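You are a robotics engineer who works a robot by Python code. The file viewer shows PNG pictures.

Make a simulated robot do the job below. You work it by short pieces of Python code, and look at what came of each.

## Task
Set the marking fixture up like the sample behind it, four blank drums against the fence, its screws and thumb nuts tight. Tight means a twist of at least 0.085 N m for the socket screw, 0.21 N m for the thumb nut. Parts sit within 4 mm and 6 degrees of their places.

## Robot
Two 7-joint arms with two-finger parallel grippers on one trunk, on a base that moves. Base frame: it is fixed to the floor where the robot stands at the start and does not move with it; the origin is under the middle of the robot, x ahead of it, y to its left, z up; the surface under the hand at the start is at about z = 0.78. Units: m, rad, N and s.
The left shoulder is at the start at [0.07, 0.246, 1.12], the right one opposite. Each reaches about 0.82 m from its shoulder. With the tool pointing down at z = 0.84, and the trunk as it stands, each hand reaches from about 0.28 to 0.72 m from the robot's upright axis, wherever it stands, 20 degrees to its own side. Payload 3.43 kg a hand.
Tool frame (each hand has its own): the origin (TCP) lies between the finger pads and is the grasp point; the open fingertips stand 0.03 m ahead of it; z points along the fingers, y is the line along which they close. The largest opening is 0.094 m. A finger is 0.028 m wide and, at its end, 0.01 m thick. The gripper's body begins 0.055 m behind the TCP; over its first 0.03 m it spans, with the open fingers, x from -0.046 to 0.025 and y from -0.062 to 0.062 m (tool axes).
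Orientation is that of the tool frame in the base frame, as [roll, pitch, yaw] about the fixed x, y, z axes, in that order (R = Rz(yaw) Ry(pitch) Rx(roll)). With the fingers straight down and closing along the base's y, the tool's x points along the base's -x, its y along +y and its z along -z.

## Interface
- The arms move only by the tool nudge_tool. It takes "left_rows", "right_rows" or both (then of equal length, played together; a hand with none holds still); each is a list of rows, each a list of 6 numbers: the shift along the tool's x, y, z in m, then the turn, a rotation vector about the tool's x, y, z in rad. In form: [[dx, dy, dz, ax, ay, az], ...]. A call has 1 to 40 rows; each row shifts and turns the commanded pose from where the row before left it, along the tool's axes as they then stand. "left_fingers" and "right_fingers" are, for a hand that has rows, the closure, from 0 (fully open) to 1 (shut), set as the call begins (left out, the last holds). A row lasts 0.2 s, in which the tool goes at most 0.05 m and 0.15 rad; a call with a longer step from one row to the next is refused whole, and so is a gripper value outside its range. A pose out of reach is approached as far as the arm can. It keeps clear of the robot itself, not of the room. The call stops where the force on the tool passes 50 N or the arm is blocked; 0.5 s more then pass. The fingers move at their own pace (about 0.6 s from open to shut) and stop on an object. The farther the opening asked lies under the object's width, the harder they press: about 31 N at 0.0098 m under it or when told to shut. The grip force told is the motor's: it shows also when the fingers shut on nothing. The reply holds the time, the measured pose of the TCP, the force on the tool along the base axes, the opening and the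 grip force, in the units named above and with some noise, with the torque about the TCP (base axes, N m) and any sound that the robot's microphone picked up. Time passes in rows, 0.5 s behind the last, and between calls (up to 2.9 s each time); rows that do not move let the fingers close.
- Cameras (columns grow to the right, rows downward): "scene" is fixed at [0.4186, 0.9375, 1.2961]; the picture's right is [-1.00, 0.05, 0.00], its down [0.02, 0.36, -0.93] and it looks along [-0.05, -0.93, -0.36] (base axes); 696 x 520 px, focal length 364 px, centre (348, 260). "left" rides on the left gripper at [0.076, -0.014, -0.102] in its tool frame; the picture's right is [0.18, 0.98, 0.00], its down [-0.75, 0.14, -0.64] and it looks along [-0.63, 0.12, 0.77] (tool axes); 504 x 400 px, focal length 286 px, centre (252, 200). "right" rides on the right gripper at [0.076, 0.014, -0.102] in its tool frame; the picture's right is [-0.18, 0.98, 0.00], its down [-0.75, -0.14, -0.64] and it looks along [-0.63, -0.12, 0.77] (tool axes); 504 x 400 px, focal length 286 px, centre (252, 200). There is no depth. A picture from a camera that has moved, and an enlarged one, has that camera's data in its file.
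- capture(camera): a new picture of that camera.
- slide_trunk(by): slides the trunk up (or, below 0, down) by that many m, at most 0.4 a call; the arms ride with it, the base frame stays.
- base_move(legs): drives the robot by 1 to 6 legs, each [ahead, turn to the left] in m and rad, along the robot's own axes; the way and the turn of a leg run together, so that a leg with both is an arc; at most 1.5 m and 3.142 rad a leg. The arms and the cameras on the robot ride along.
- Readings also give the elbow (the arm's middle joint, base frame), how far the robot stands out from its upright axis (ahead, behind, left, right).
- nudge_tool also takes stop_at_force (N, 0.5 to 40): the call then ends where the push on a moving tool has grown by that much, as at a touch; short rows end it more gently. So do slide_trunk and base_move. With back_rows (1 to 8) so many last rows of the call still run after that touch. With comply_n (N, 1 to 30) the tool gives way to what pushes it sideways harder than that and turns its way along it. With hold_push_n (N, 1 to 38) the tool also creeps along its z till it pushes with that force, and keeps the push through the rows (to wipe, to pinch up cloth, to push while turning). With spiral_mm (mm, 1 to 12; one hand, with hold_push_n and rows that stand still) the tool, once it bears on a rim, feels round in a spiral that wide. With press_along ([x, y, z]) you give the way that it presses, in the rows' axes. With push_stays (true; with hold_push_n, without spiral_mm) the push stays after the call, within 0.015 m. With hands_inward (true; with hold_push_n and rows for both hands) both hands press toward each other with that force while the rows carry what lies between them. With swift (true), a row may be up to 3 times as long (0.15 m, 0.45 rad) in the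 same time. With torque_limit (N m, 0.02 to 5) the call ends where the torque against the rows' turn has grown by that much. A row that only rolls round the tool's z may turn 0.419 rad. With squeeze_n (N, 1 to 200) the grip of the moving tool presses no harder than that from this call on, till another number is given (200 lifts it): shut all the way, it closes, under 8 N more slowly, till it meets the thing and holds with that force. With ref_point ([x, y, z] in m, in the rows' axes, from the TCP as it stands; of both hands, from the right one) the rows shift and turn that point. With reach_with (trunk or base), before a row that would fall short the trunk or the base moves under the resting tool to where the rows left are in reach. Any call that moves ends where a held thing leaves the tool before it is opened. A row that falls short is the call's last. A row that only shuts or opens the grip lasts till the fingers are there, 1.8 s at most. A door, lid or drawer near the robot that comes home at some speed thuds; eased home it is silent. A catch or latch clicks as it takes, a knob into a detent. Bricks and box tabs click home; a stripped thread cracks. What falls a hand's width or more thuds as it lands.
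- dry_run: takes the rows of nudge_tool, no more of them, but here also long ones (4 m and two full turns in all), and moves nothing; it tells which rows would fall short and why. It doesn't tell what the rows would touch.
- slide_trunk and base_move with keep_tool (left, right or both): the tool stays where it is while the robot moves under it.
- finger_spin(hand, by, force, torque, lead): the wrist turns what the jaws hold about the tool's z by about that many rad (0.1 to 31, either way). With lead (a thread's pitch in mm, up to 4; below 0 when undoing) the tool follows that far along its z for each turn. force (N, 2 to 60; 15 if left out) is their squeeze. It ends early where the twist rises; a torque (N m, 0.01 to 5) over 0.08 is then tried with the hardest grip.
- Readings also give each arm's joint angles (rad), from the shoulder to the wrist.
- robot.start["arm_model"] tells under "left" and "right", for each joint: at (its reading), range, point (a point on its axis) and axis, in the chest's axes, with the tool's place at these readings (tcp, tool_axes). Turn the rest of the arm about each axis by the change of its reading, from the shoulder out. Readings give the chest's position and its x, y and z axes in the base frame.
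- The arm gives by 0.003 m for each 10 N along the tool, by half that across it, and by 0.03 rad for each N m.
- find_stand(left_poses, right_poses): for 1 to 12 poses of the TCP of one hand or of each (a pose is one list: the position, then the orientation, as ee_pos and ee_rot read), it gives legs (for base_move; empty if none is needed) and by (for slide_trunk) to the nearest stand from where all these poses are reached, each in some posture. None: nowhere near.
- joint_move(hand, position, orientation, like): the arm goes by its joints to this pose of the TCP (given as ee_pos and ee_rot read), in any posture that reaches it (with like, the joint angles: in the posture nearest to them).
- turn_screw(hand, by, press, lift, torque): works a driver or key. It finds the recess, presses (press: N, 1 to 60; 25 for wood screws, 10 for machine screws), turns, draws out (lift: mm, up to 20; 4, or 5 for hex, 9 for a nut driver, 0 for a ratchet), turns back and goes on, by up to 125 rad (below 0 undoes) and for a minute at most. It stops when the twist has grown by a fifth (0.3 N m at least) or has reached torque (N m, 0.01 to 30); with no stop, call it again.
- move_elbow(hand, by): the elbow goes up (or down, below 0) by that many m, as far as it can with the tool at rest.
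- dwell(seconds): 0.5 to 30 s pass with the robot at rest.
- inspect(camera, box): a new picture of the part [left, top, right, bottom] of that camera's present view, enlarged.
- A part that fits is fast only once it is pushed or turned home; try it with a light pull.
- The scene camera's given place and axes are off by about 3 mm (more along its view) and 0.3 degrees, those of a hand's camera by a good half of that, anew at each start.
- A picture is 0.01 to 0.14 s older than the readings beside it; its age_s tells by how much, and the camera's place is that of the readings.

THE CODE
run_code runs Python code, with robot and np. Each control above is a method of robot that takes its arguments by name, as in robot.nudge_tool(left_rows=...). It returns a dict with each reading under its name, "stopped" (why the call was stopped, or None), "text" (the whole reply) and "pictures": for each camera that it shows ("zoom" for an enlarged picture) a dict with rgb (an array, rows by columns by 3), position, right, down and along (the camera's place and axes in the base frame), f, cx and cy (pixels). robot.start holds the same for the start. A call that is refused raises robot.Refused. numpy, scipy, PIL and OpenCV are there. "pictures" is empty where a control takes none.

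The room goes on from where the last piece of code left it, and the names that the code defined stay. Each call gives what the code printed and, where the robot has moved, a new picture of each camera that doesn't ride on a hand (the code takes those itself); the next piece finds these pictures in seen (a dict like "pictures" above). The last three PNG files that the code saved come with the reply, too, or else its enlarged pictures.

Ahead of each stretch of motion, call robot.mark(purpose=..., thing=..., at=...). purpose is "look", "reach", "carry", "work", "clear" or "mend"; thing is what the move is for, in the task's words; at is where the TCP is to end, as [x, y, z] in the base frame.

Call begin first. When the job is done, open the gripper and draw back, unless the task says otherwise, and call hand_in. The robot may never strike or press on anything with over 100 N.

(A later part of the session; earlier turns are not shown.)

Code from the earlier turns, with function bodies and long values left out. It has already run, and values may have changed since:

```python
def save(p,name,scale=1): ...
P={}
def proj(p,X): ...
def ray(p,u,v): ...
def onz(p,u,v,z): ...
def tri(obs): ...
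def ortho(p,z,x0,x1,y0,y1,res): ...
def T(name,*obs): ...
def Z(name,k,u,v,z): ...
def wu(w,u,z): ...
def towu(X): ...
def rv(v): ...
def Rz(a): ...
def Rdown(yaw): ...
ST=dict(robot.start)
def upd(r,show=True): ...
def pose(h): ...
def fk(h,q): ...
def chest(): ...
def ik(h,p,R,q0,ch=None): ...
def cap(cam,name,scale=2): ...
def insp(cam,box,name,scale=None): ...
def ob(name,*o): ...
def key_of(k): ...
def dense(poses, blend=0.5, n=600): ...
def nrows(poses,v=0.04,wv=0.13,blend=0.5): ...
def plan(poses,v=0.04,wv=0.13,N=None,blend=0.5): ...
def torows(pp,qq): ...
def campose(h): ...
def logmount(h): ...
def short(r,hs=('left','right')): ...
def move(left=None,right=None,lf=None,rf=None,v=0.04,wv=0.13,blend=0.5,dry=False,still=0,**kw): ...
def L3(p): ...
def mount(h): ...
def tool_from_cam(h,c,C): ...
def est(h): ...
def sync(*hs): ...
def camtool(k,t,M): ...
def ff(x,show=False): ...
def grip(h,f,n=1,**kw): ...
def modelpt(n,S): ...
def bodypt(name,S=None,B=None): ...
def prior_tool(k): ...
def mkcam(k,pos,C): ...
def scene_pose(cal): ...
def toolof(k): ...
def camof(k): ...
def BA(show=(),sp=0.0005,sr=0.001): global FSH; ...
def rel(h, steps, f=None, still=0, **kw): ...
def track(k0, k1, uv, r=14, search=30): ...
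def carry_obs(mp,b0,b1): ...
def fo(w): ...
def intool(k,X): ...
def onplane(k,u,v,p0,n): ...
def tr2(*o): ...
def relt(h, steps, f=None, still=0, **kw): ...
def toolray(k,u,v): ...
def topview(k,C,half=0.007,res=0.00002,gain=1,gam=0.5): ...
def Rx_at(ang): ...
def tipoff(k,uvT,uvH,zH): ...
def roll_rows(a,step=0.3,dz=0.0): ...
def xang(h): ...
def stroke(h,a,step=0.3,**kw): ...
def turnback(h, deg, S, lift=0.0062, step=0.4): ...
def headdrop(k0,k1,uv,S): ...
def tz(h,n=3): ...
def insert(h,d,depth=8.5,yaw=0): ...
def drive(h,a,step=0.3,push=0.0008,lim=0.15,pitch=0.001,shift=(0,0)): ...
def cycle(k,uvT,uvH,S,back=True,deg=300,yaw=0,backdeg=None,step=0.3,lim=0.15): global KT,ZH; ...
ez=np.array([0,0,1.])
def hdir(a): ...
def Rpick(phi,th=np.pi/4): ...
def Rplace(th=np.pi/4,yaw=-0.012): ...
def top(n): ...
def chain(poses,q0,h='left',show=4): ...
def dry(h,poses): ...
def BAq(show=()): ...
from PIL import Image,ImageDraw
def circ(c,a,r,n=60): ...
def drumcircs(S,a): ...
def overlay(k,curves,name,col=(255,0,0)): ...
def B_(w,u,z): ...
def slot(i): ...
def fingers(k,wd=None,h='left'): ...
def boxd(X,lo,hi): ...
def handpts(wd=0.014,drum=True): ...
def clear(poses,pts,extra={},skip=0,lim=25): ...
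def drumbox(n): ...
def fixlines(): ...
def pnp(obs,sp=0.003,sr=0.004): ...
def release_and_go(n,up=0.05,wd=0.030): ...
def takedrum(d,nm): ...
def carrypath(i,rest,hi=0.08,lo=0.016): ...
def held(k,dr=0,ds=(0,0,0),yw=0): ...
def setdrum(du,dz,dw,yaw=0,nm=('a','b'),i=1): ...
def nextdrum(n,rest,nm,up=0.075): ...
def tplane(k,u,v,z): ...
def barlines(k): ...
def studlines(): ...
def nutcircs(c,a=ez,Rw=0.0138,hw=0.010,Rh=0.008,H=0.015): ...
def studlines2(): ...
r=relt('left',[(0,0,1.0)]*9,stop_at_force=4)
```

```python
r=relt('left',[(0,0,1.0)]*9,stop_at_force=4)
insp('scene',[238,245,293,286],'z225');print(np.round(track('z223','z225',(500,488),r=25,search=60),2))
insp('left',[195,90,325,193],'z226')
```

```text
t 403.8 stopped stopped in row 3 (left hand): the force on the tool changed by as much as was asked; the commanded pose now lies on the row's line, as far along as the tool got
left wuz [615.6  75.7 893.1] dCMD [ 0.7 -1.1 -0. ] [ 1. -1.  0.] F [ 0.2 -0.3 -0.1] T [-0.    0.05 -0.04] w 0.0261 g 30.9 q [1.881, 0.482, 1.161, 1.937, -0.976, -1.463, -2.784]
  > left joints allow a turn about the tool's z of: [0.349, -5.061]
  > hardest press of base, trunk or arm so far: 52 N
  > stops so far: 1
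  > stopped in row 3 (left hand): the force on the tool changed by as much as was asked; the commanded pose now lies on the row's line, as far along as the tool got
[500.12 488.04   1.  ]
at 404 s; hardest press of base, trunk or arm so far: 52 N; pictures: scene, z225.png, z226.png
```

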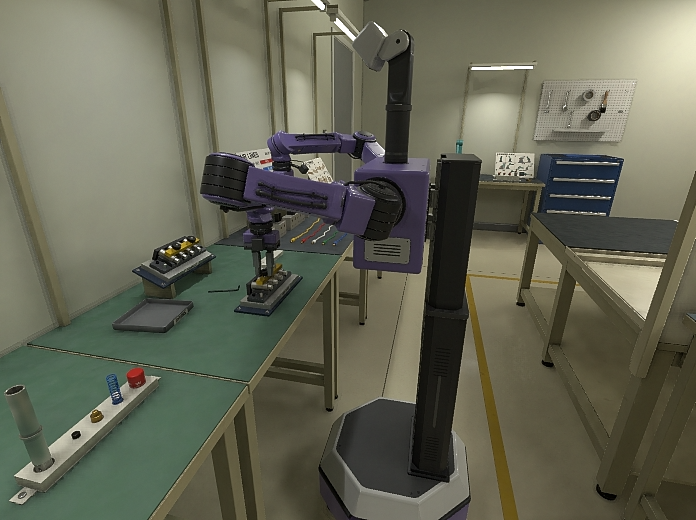

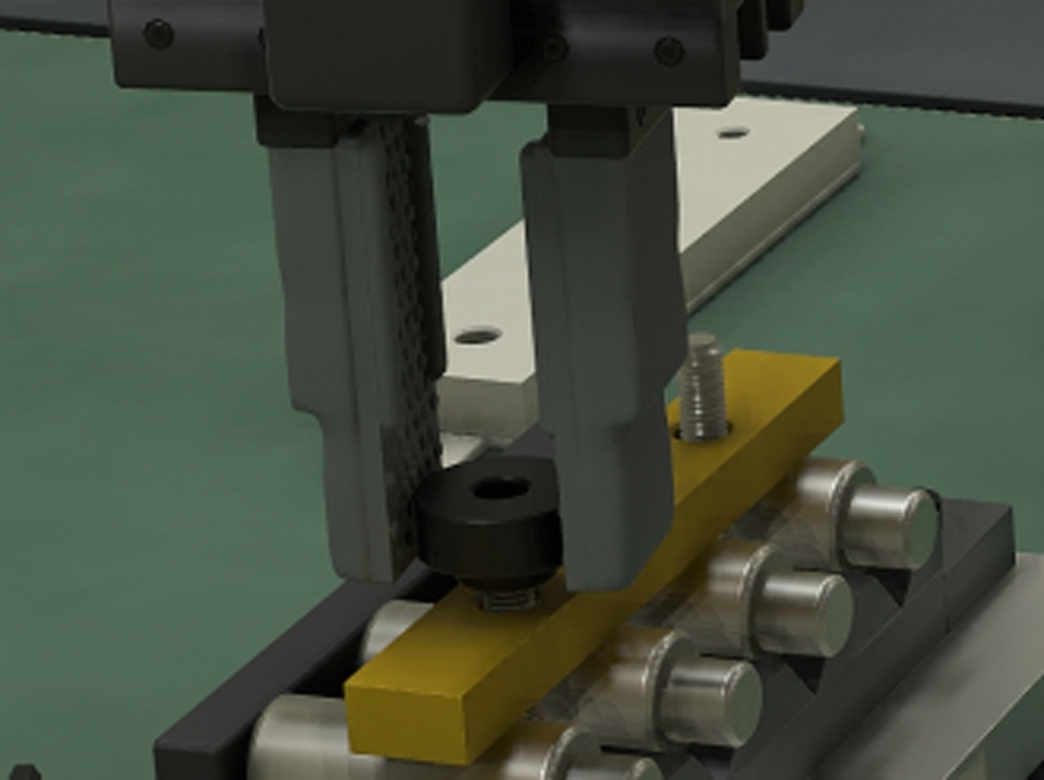

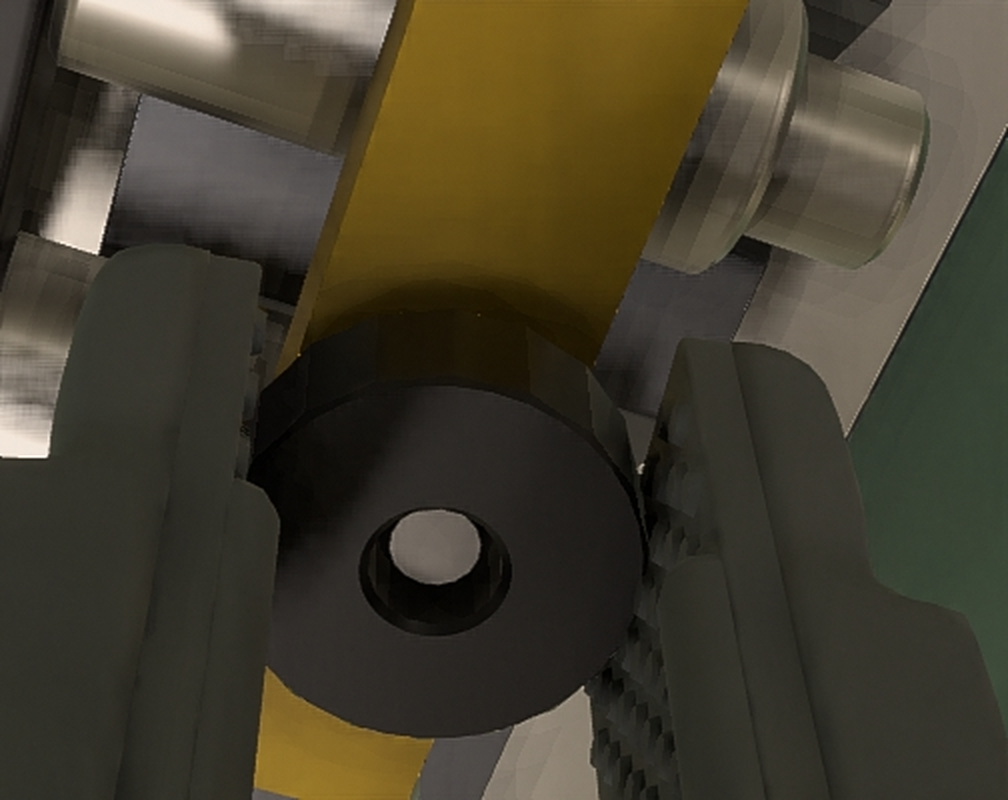

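```python
r=upd(robot.finger_spin(hand='left',by=31,lead=1.25,torque=0.35),False);sync('left');short(r,['left']);print(xang('left'))
insp('scene',[238,245,293,286],'z227');insp('left',[195,90,325,193],'z228')
```

```text
t 462.4 stopped None
left wuz [614.3  75.3 889.8] dCMD [-0.1 -0.7  0.2] [-0.  1. -1.] F [-0.3 -0.2  0.3] T [-0.01  0.01  0.01] w 0.0415 g 0.1 q [1.909, 0.461, 1.121, 1.941, -0.986, -1.421, -2.768]
  > hardest press of base, trunk or arm so far: 52 N
  > stops so far: 1
  > fingers rolled: 15.708
  > strokes: 6
-81.02350296869402
at 462 s; hardest press of base, trunk or arm so far: 52 N; pictures: scene, z227.png, z228.png
```

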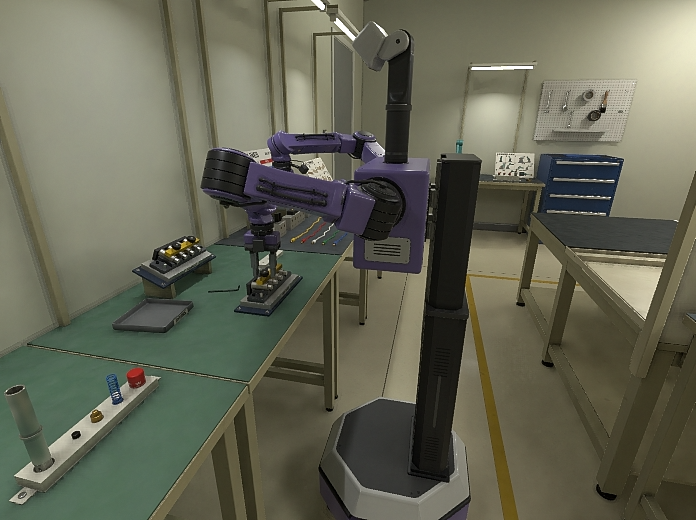

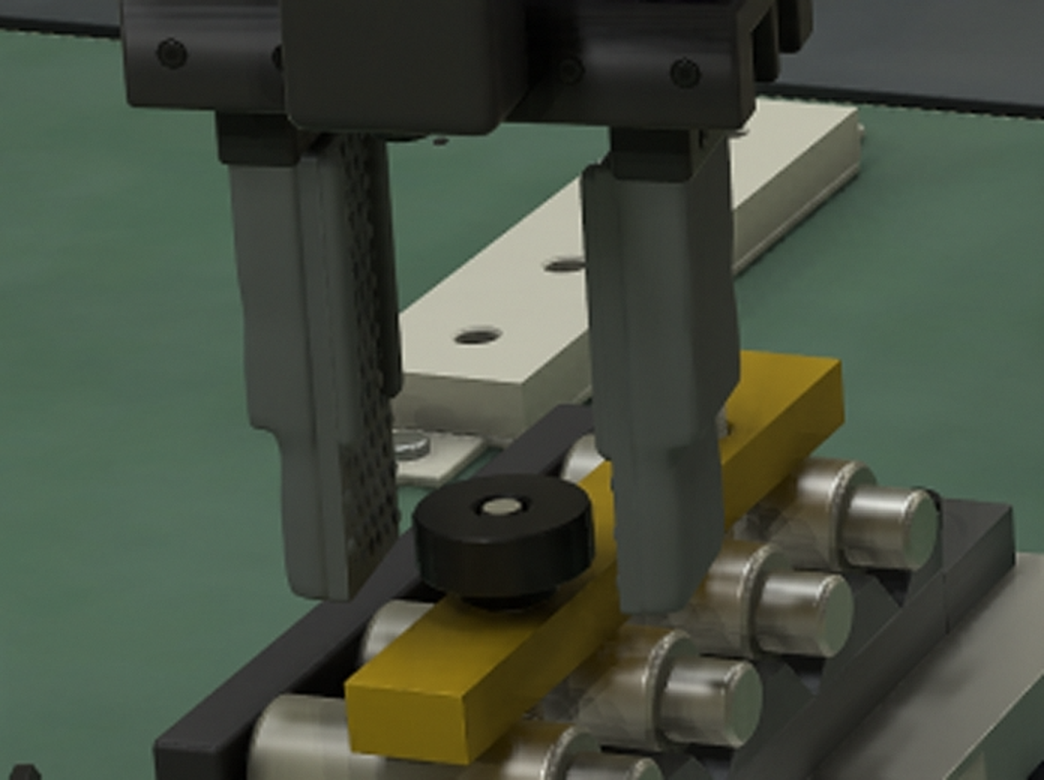

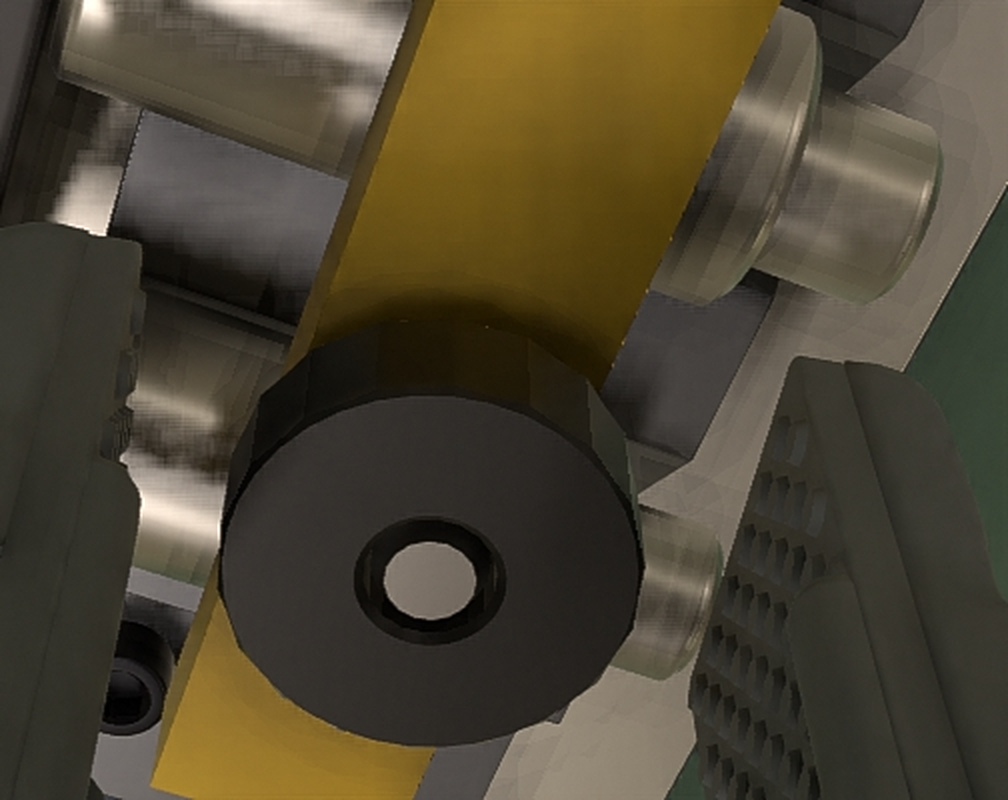

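```python
r=upd(robot.finger_spin(hand='left',by=20,lead=1.25,torque=0.35),False);sync('left');short(r,['left']);print(xang('left'))
insp('scene',[238,245,293,286],'z229');insp('left',[195,90,325,193],'z230')
```

```text
t 519.4 stopped it turns too hard, or the strokes slip, at about 0.25 N m
left wuz [614.9  75.7 886.7] dCMD [-0.5 -1.1  0.3] [-0. -1.  0.] F [-0.2  0.   0.5] T [-0.01 -0.01  0.01] w 0.041 g 0.0 q [1.852, 0.476, 1.164, 1.936, -1.014, -1.468, -1.967]
  > hardest press of base, trunk or arm so far: 52 N
  > stops so far: 1
  > fingers rolled: 11.222
  > strokes: 6
  > stopped: it turns too hard, or the strokes slip, at about 0.25 N m
-36.53837957289175
at 519 s; hardest press of base, trunk or arm so far: 52 N; pictures: scene, z229.png, z230.png
```

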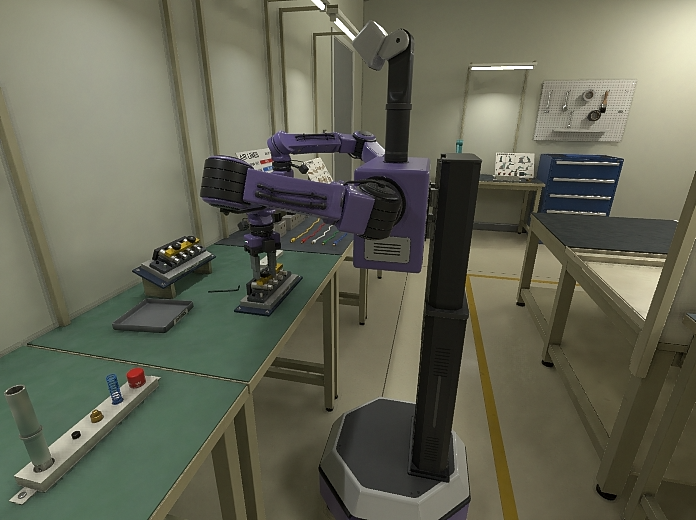

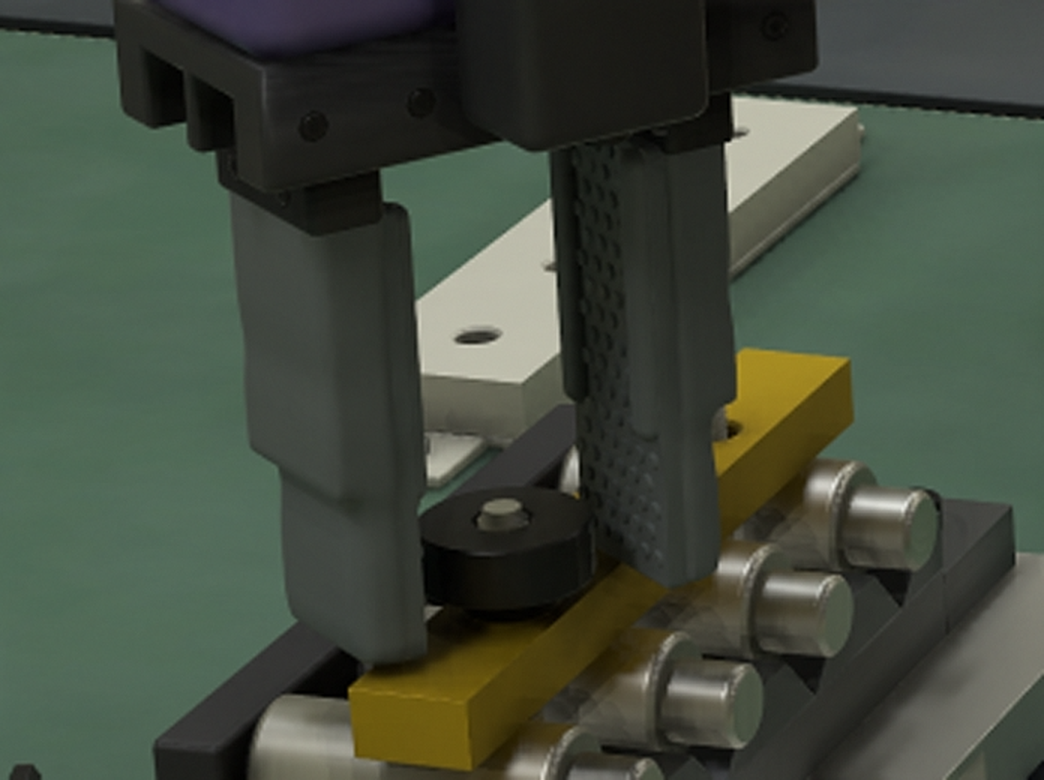

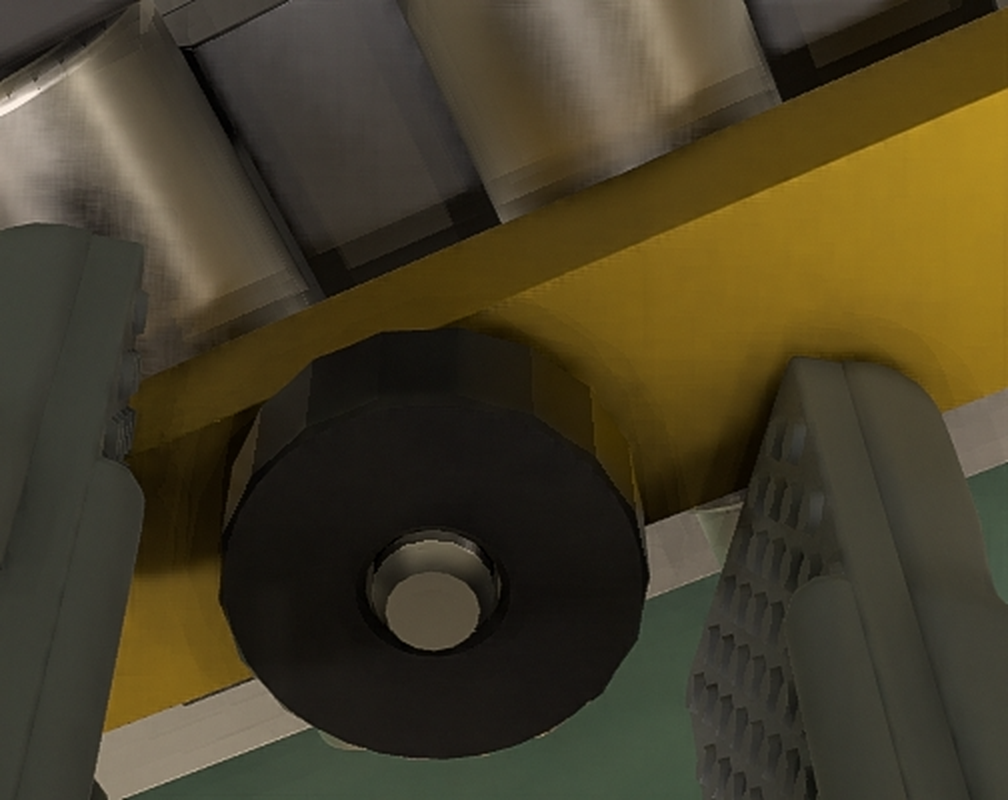

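```python
r=grip('left',1.0,squeeze_n=200);T0=ST['left_torque'][2]
insp('left',[195,90,325,193],'z231')
a0=xang('left')
r=upd(robot.nudge_tool(left_rows=[[0,0,0,0,0,0.04]]*20,torque_limit=0.36),False);sync('left');short(r,['left']);print('turned',a0-xang('left'))
insp('left',[195,90,325,193],'z232');insp('scene',[238,245,293,286],'z233')
```

```text
t 520.0 stopped None
left wuz [614.9  75.7 886.7] dCMD [-0.5 -1.1  0.3] [-2. -1.  0.] F [ 0.5 -0.2  0.5] T [-0.02 -0.08 -0.05] w 0.026 g 31.0 q [1.852, 0.476, 1.164, 1.934, -1.014, -1.468, -1.967]
  > left joints allow a turn about the tool's z of: [1.222, -5.061]
  > hardest press of base, trunk or arm so far: 52 N
  > stops so far: 1
t 525.5 stopped None
left wuz [614.5  75.5 886.6] dCMD [ 0.6 -1.  -0.1] [ 1. -1.  1.] F [-0.7  1.4  0.5] T [-0.15  0.02  0.23] w 0.026 g 31.1 q [1.758, 0.508, 1.264, 1.936, -1.042, -1.574, -2.707]
  > left joints allow a turn about the tool's z of: [0.349, -5.934]
  > hardest press of base, trunk or arm so far: 52 N
  > stops so far: 1
turned 45.255213858656674
at 525 s; hardest press of base, trunk or arm so far: 52 N; pictures: scene, z231.png, z232.png, z233.png
```

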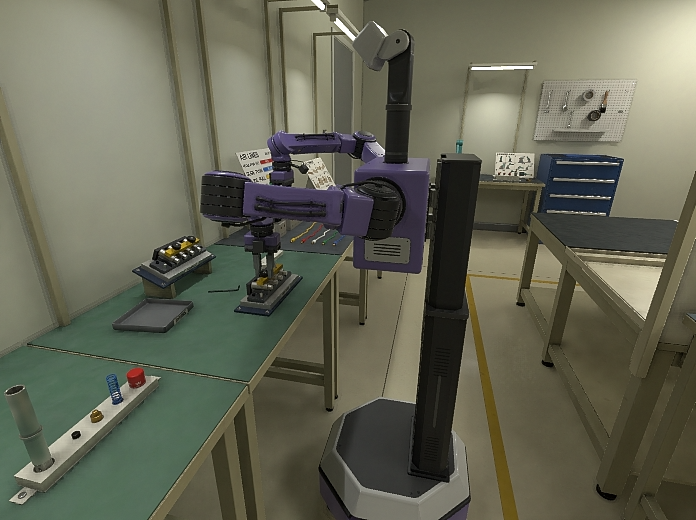

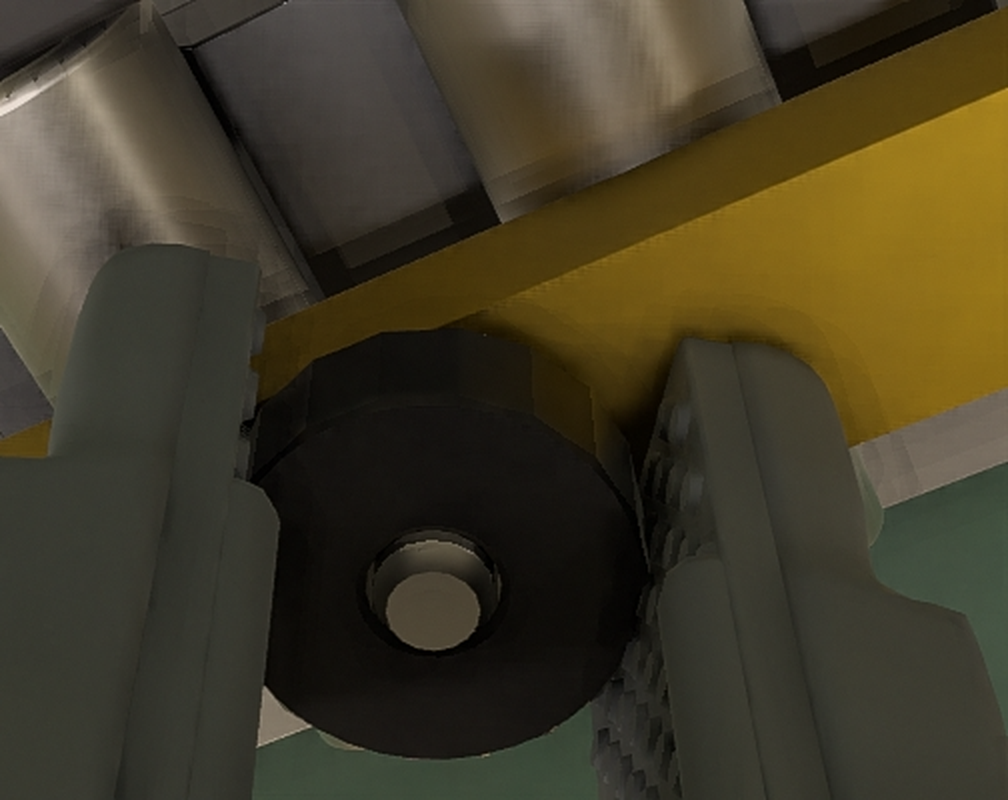

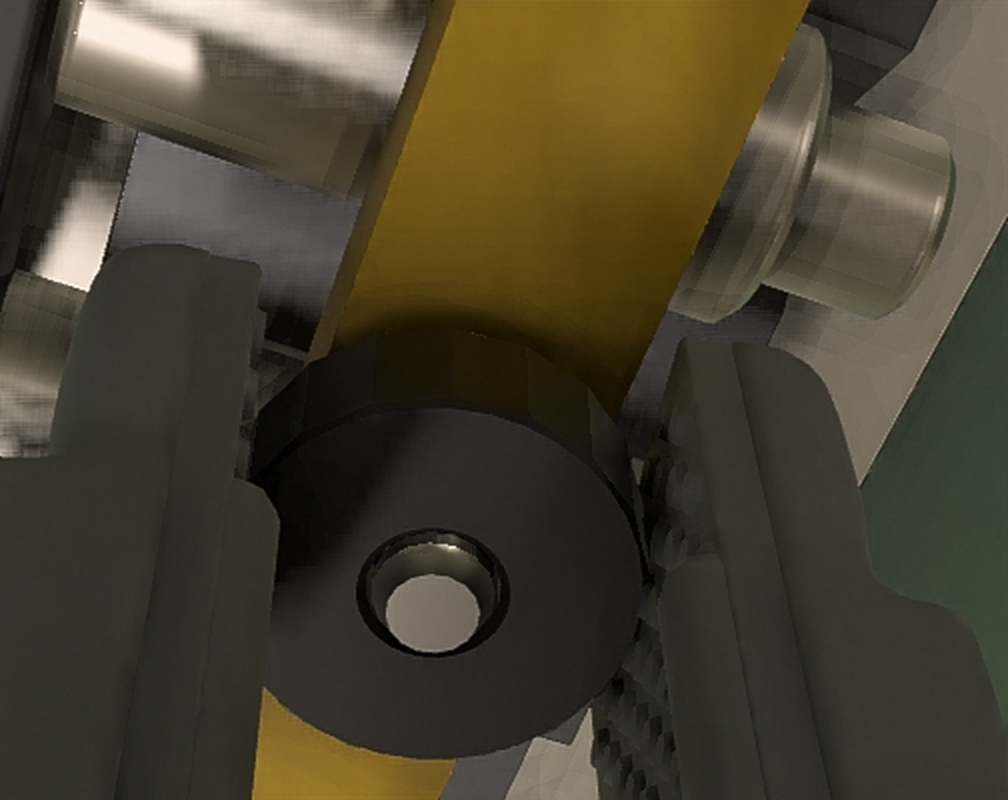

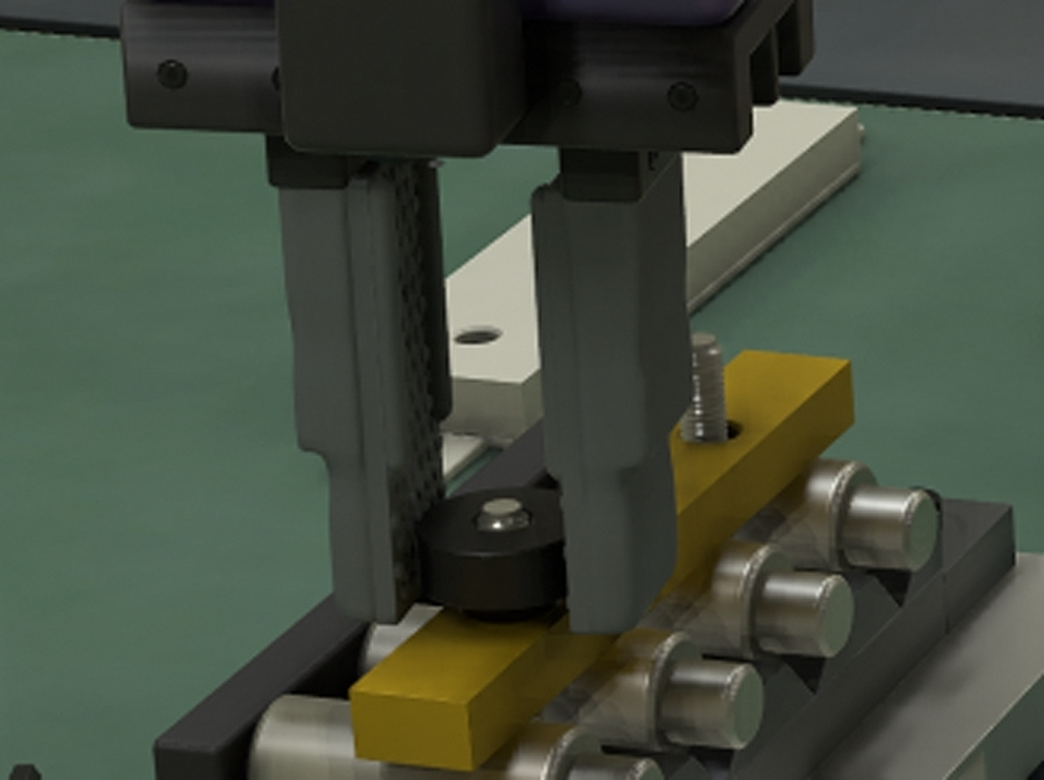

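```python
def enh(k,name,box=None,g=0.45,s=1):
    im=np.array(Image.open(k+'.png').convert('RGB')).astype(float)/255
    if box: im=im[box[1]:box[3],box[0]:box[2]]
    im=np.clip(im*2.2,0,1)**g;I=Image.fromarray((im*255).astype(np.uint8));I=I.resize((I.width*s,I.height*s),Image.LANCZOS);I.save(name+'.png')
enh('z231','o1',(220,300,680,780),s=2);enh('z232','o2',(220,300,680,780),s=2)
for k,vs in(('z231',((313,359),(381,333),(461,327),(533,347),(591,386))),('z232',((308,363),(375,336),(456,328),(528,347),(588,386))),('z214',((308,348),(377,317),(456,310),(527,327),(588,369)))):
    c=tplane(k,*{'z231':(433,591),'z232':(433,592),'z214':(435,573)}[k],19 if k=='z214' else 18.2);z=(29 if k=='z214' else 28.2)-0.7
    V=[tplane(k,u,v,z)-c for u,v in vs];print(k,[(round(np.degrees(np.arctan2(a[1],a[0])),1),round(np.hypot(a[0],a[1]),1)) for a in V])
print(np.round(track('z229','z233',(500,590),r=18),2),np.round(track('z229','z233',(470,700),r=18),2))
```

```text
z231 [(np.float64(-43.9), np.float64(14.1)), (np.float64(-24.2), np.float64(14.0)), (np.float64(-3.1), np.float64(14.1)), (np.float64(16.7), np.float64(14.1)), (np.float64(36.1), np.float64(14.2))]
z232 [(np.float64(-45.5), np.float64(14.1)), (np.float64(-25.9), np.float64(13.9)), (np.float64(-4.4), np.float64(14.1)), (np.float64(15.4), np.float64(14.1)), (np.float64(35.3), np.float64(14.1))]
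z214 [(np.float64(-46.7), np.float64(13.9)), (np.float64(-25.9), np.float64(13.9)), (np.float64(-4.9), np.float64(14.0)), (np.float64(14.6), np.float64(14.0)), (np.float64(35.3), np.float64(14.0))]
[466.01 591.04   0.63] [470.78 699.88   0.95]
at 525 s; hardest press of base, trunk or arm so far: 52 N; pictures: o1.png, o2.png
```

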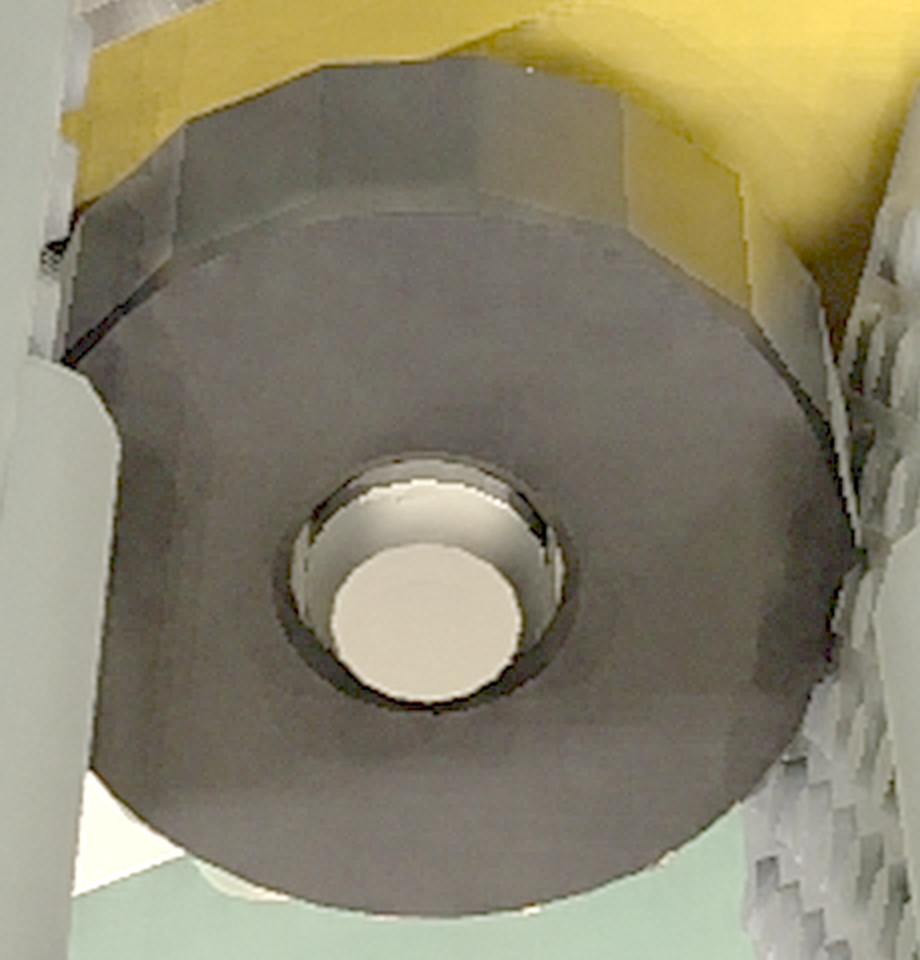

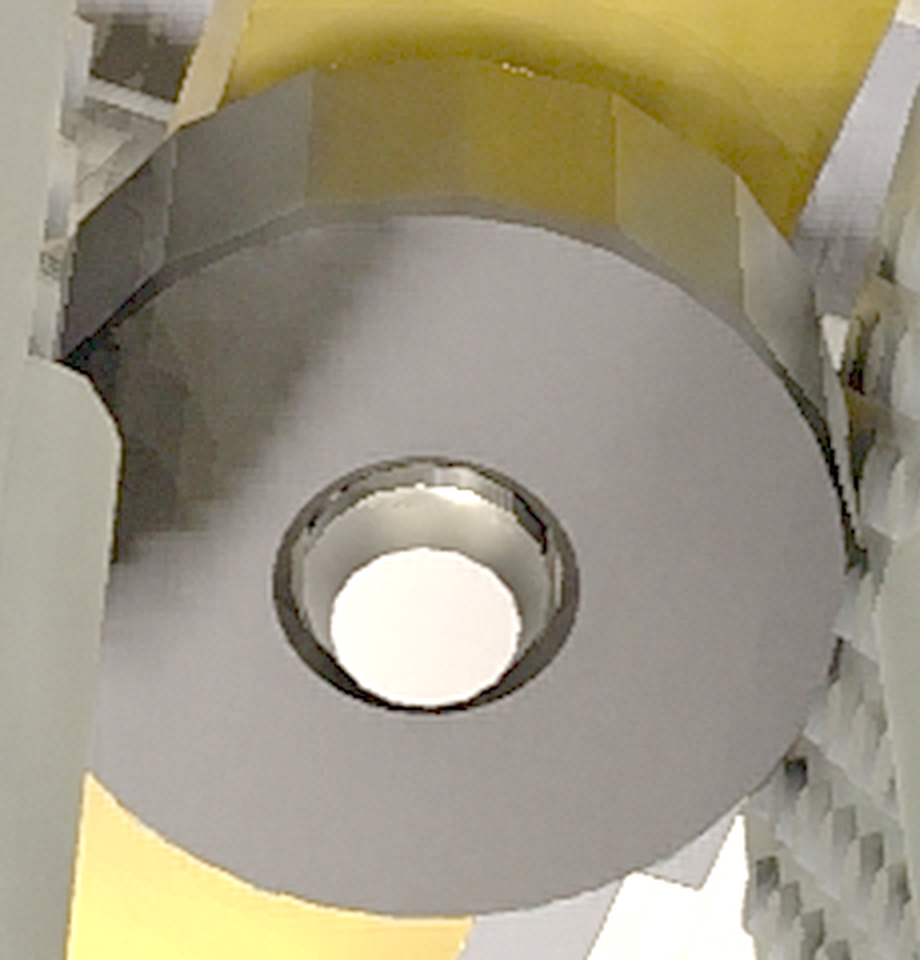

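```python
def regrip(h,back,wd=0.036):
    rows=[[0.]*6]*2+roll_rows(-back,0.38)
    r=upd(robot.nudge_tool(**{h+'_rows':rows,h+'_fingers':float(fo(wd))}),False);sync(h)
    r=grip(h,1.0,squeeze_n=200);sync(h)
regrip('left',1.9)
insp('left',[195,90,325,193],'z234')
a0=xang('left')
r=upd(robot.nudge_tool(left_rows=[[0,0,0.00001,0,0,0.07]]*26,torque_limit=0.36),False);sync('left');short(r,['left']);print('turned',a0-xang('left'))
insp('left',[195,90,325,193],'z235');insp('scene',[238,245,293,286],'z236')
```

```text
t 528.5 stopped None
left wuz [615.1  76.2 887. ] dCMD [-0.3 -0.5  1. ] [-1.  0.  2.] F [-0.   0.9  0. ] T [-0.02 -0.04  0.02] w 0.0266 g 31.0 q [2.012, 0.4, 1.002, 1.932, -0.942, -1.29, -0.962]
  > left joints allow a turn about the tool's z of: [2.269, -4.014]
  > hardest press of base, trunk or arm so far: 52 N
  > stops so far: 1
t 531.7 stopped stopped in row 10 (left hand): the torque grew by the amount asked; the commanded pose is now the measured one
left wuz [615.1  75.9 886.9] dCMD [-0.8 -1.1  0.7] [-0.  1.  0.] F [-0.2  1.2  1.4] T [-0.05  0.03 -0.2 ] w 0.0263 g 31.2 q [1.946, 0.438, 1.073, 1.936, -0.979, -1.367, -1.477]
  > left joints allow a turn about the tool's z of: [1.745, -4.538]
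  > hardest press of base, trunk or arm so far: 52 N
  > stops so far: 1
  > stopped in row 10 (left hand): the torque grew by the amount asked; the commanded pose is now the measured one
turned 32.20456668844024
at 532 s; hardest press of base, trunk or arm so far: 52 N; pictures: scene, z234.png, z235.png, z236.png
```

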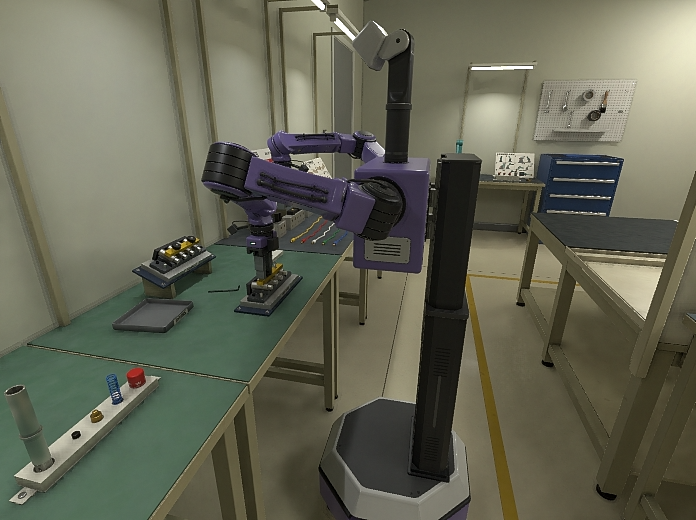

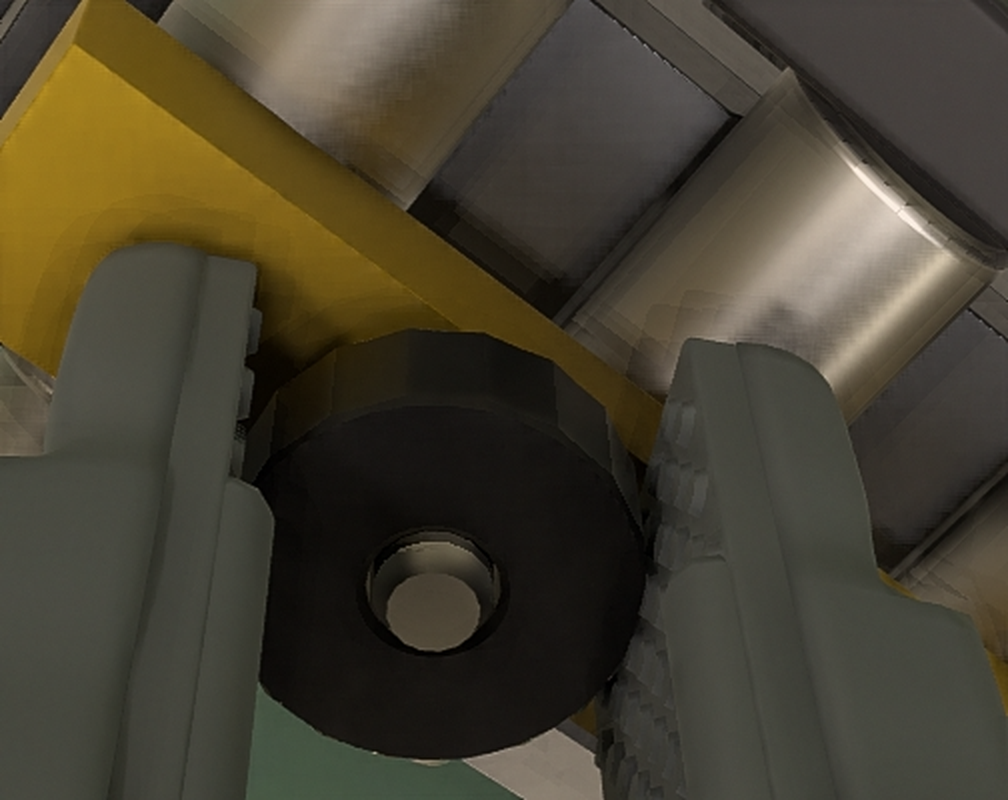

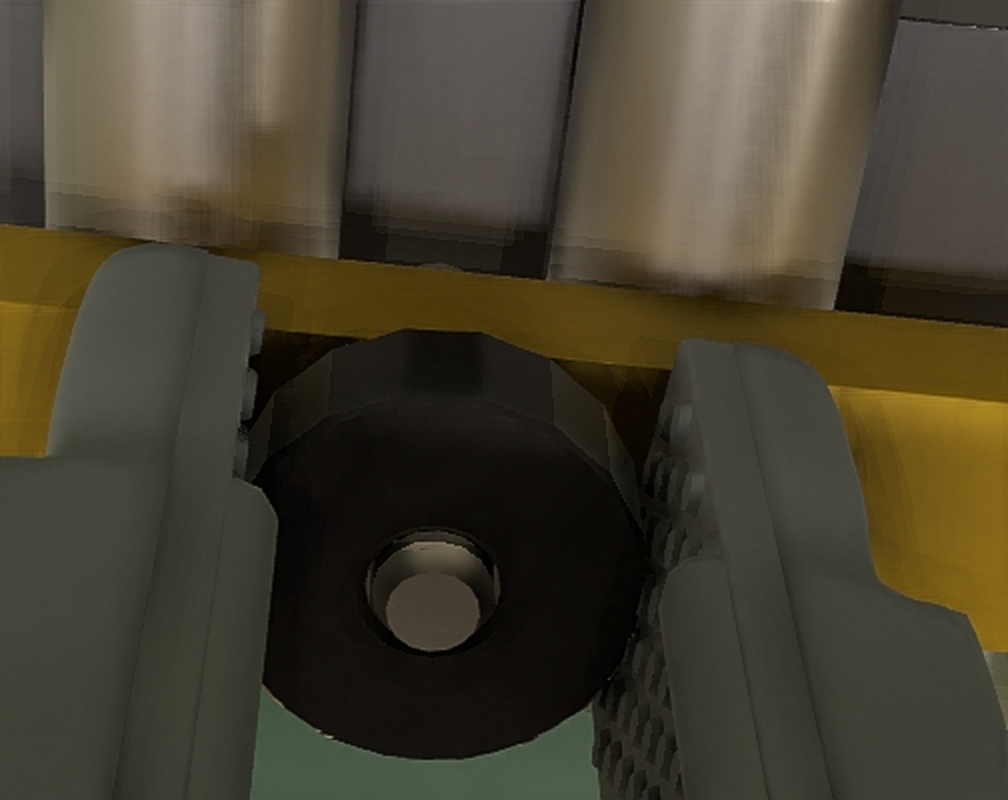

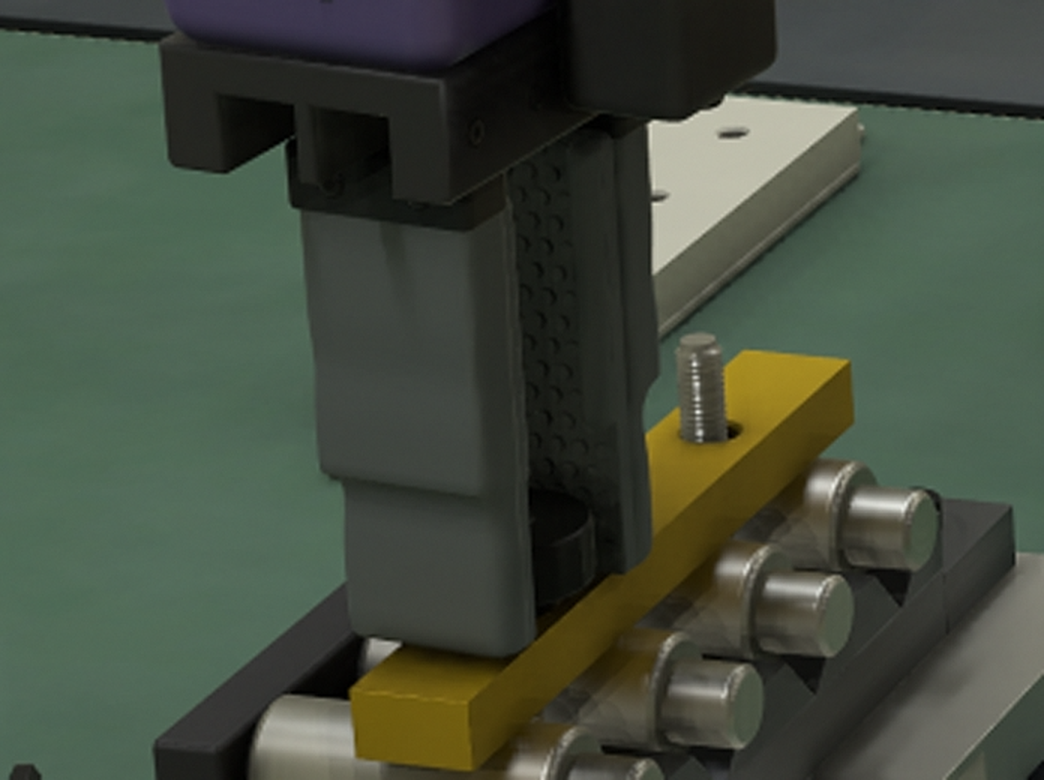

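```python
for uv in((55,689),(280,565),(130,652),(450,478),(497,767),(697,511)): print(uv,(towu(onz(camof('s20'),*uv,0.7787))*1e3).round(0))
N2=wu(1.015,-0.16,0.794)
for k in P:
    c=camof(k);d=(N2-c['position'])@c['along']
    if d>0 and P[k]['cam']!='scene':
        uv=proj(c,N2)
        if 0<uv[0]<1008 and 0<uv[1]<800: print(k,P[k]['cam'],uv.round(0),(towu(c['position'])*1e3).round(0),end=' | ')
print(ST['stands out'],ST['robot x, y, heading'],ST['chest position'],ST['trunk travel left (down, up)'])
cap('right','r14')
```

```text
(55, 689) [1081.  436.  779.]
(280, 565) [1085.   57.  779.]
(130, 652) [1072.  345.  779.]
(450, 478) [1064. -457.  779.]
(497, 767) [490. 447. 779.]
(697, 511) [ 454. -371.  779.]
r0 right [556. 551.] [ 431. -271. 1212.] | z5 right [580. 788.] [ 431. -271. 1212.] | z12 right [312. 663.] [ 431. -271. 1212.] | l1 left [214. 336.] [ 701.   35. 1205.] | r1 right [765. 461.] [ 536. -348. 1212.] | z23 right [ 37. 723.] [ 536. -348. 1212.] | r2 right [620. 451.] [ 725. -191. 1076.] | z31 right [505. 402.] [ 725. -191. 1076.] | r3 right [612. 601.] [ 750. -171.  947.] | r4 right [614. 602.] [ 750. -173.  947.] | r5 right [363. 720.] [538.  54. 987.] | r6 right [357. 731.] [539.  52. 978.] | r7 right [620. 680.] [ 667. -161.  944.] | r8 right [266. 740.] [530. 147. 982.] | r9 right [467. 710.] [550. -40. 983.] | r10 right [243. 749.] [553. 147. 967.] | r11 right [480. 745.] [523. -42. 967.] | r12 right [252. 738.] [ 554.  -78. 1128.] | l6 left [403. 318.] [747. 331. 914.] | z158 left [178. 665.] [747. 331. 914.] | l14 left [985. 608.] [ 604.  154. 1013.] | [0.526, 0.272, 0.416, 0.55] [0.1906, -0.0306, -0.27] [0.1926, -0.0253, 1.1193] [-0.7, 0.14]
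at 532 s; hardest press of base, trunk or arm so far: 52 N; pictures: r14.png
```

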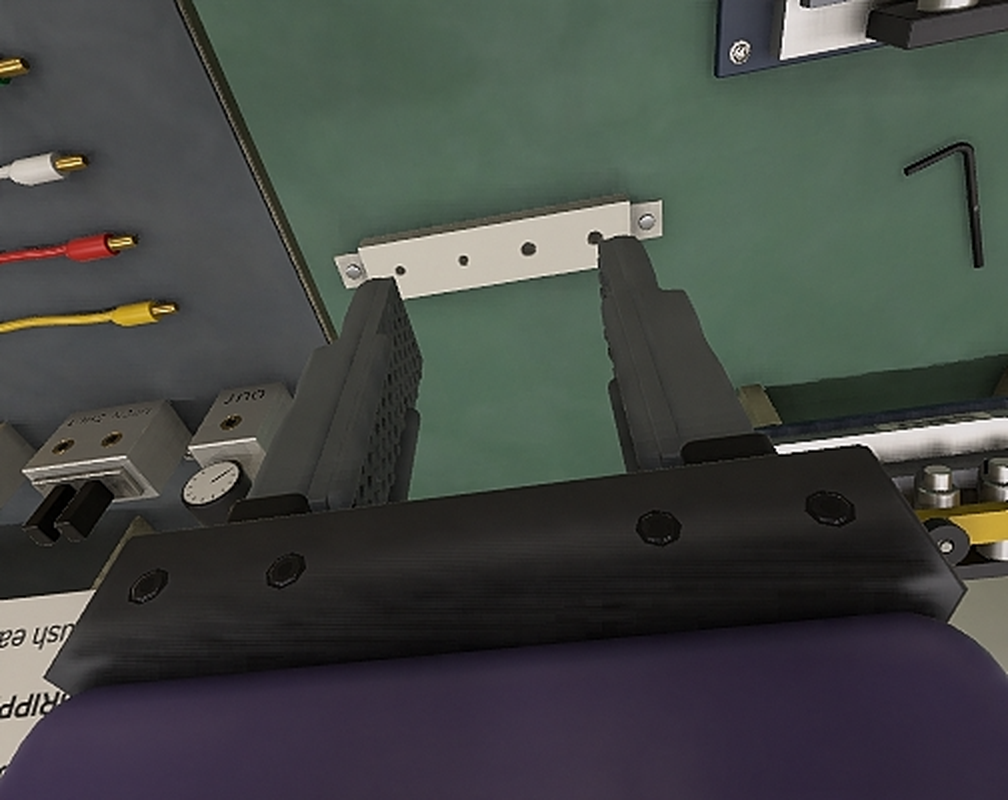

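View /tmp/r2.png

```text
The path /tmp/r2.png does not exist. Please provide a valid path.
```

```python
import os;print(os.getcwd())
for k,n in(('r2','o1'),('z31','o2'),('r1','o3')): overlay(k,[circ(N2,ez,0.02)],n)
```

```text
/workdir/runs/start0
at 532 s; hardest press of base, trunk or arm so far: 52 N; pictures: o1.png, o2.png, o3.png
```

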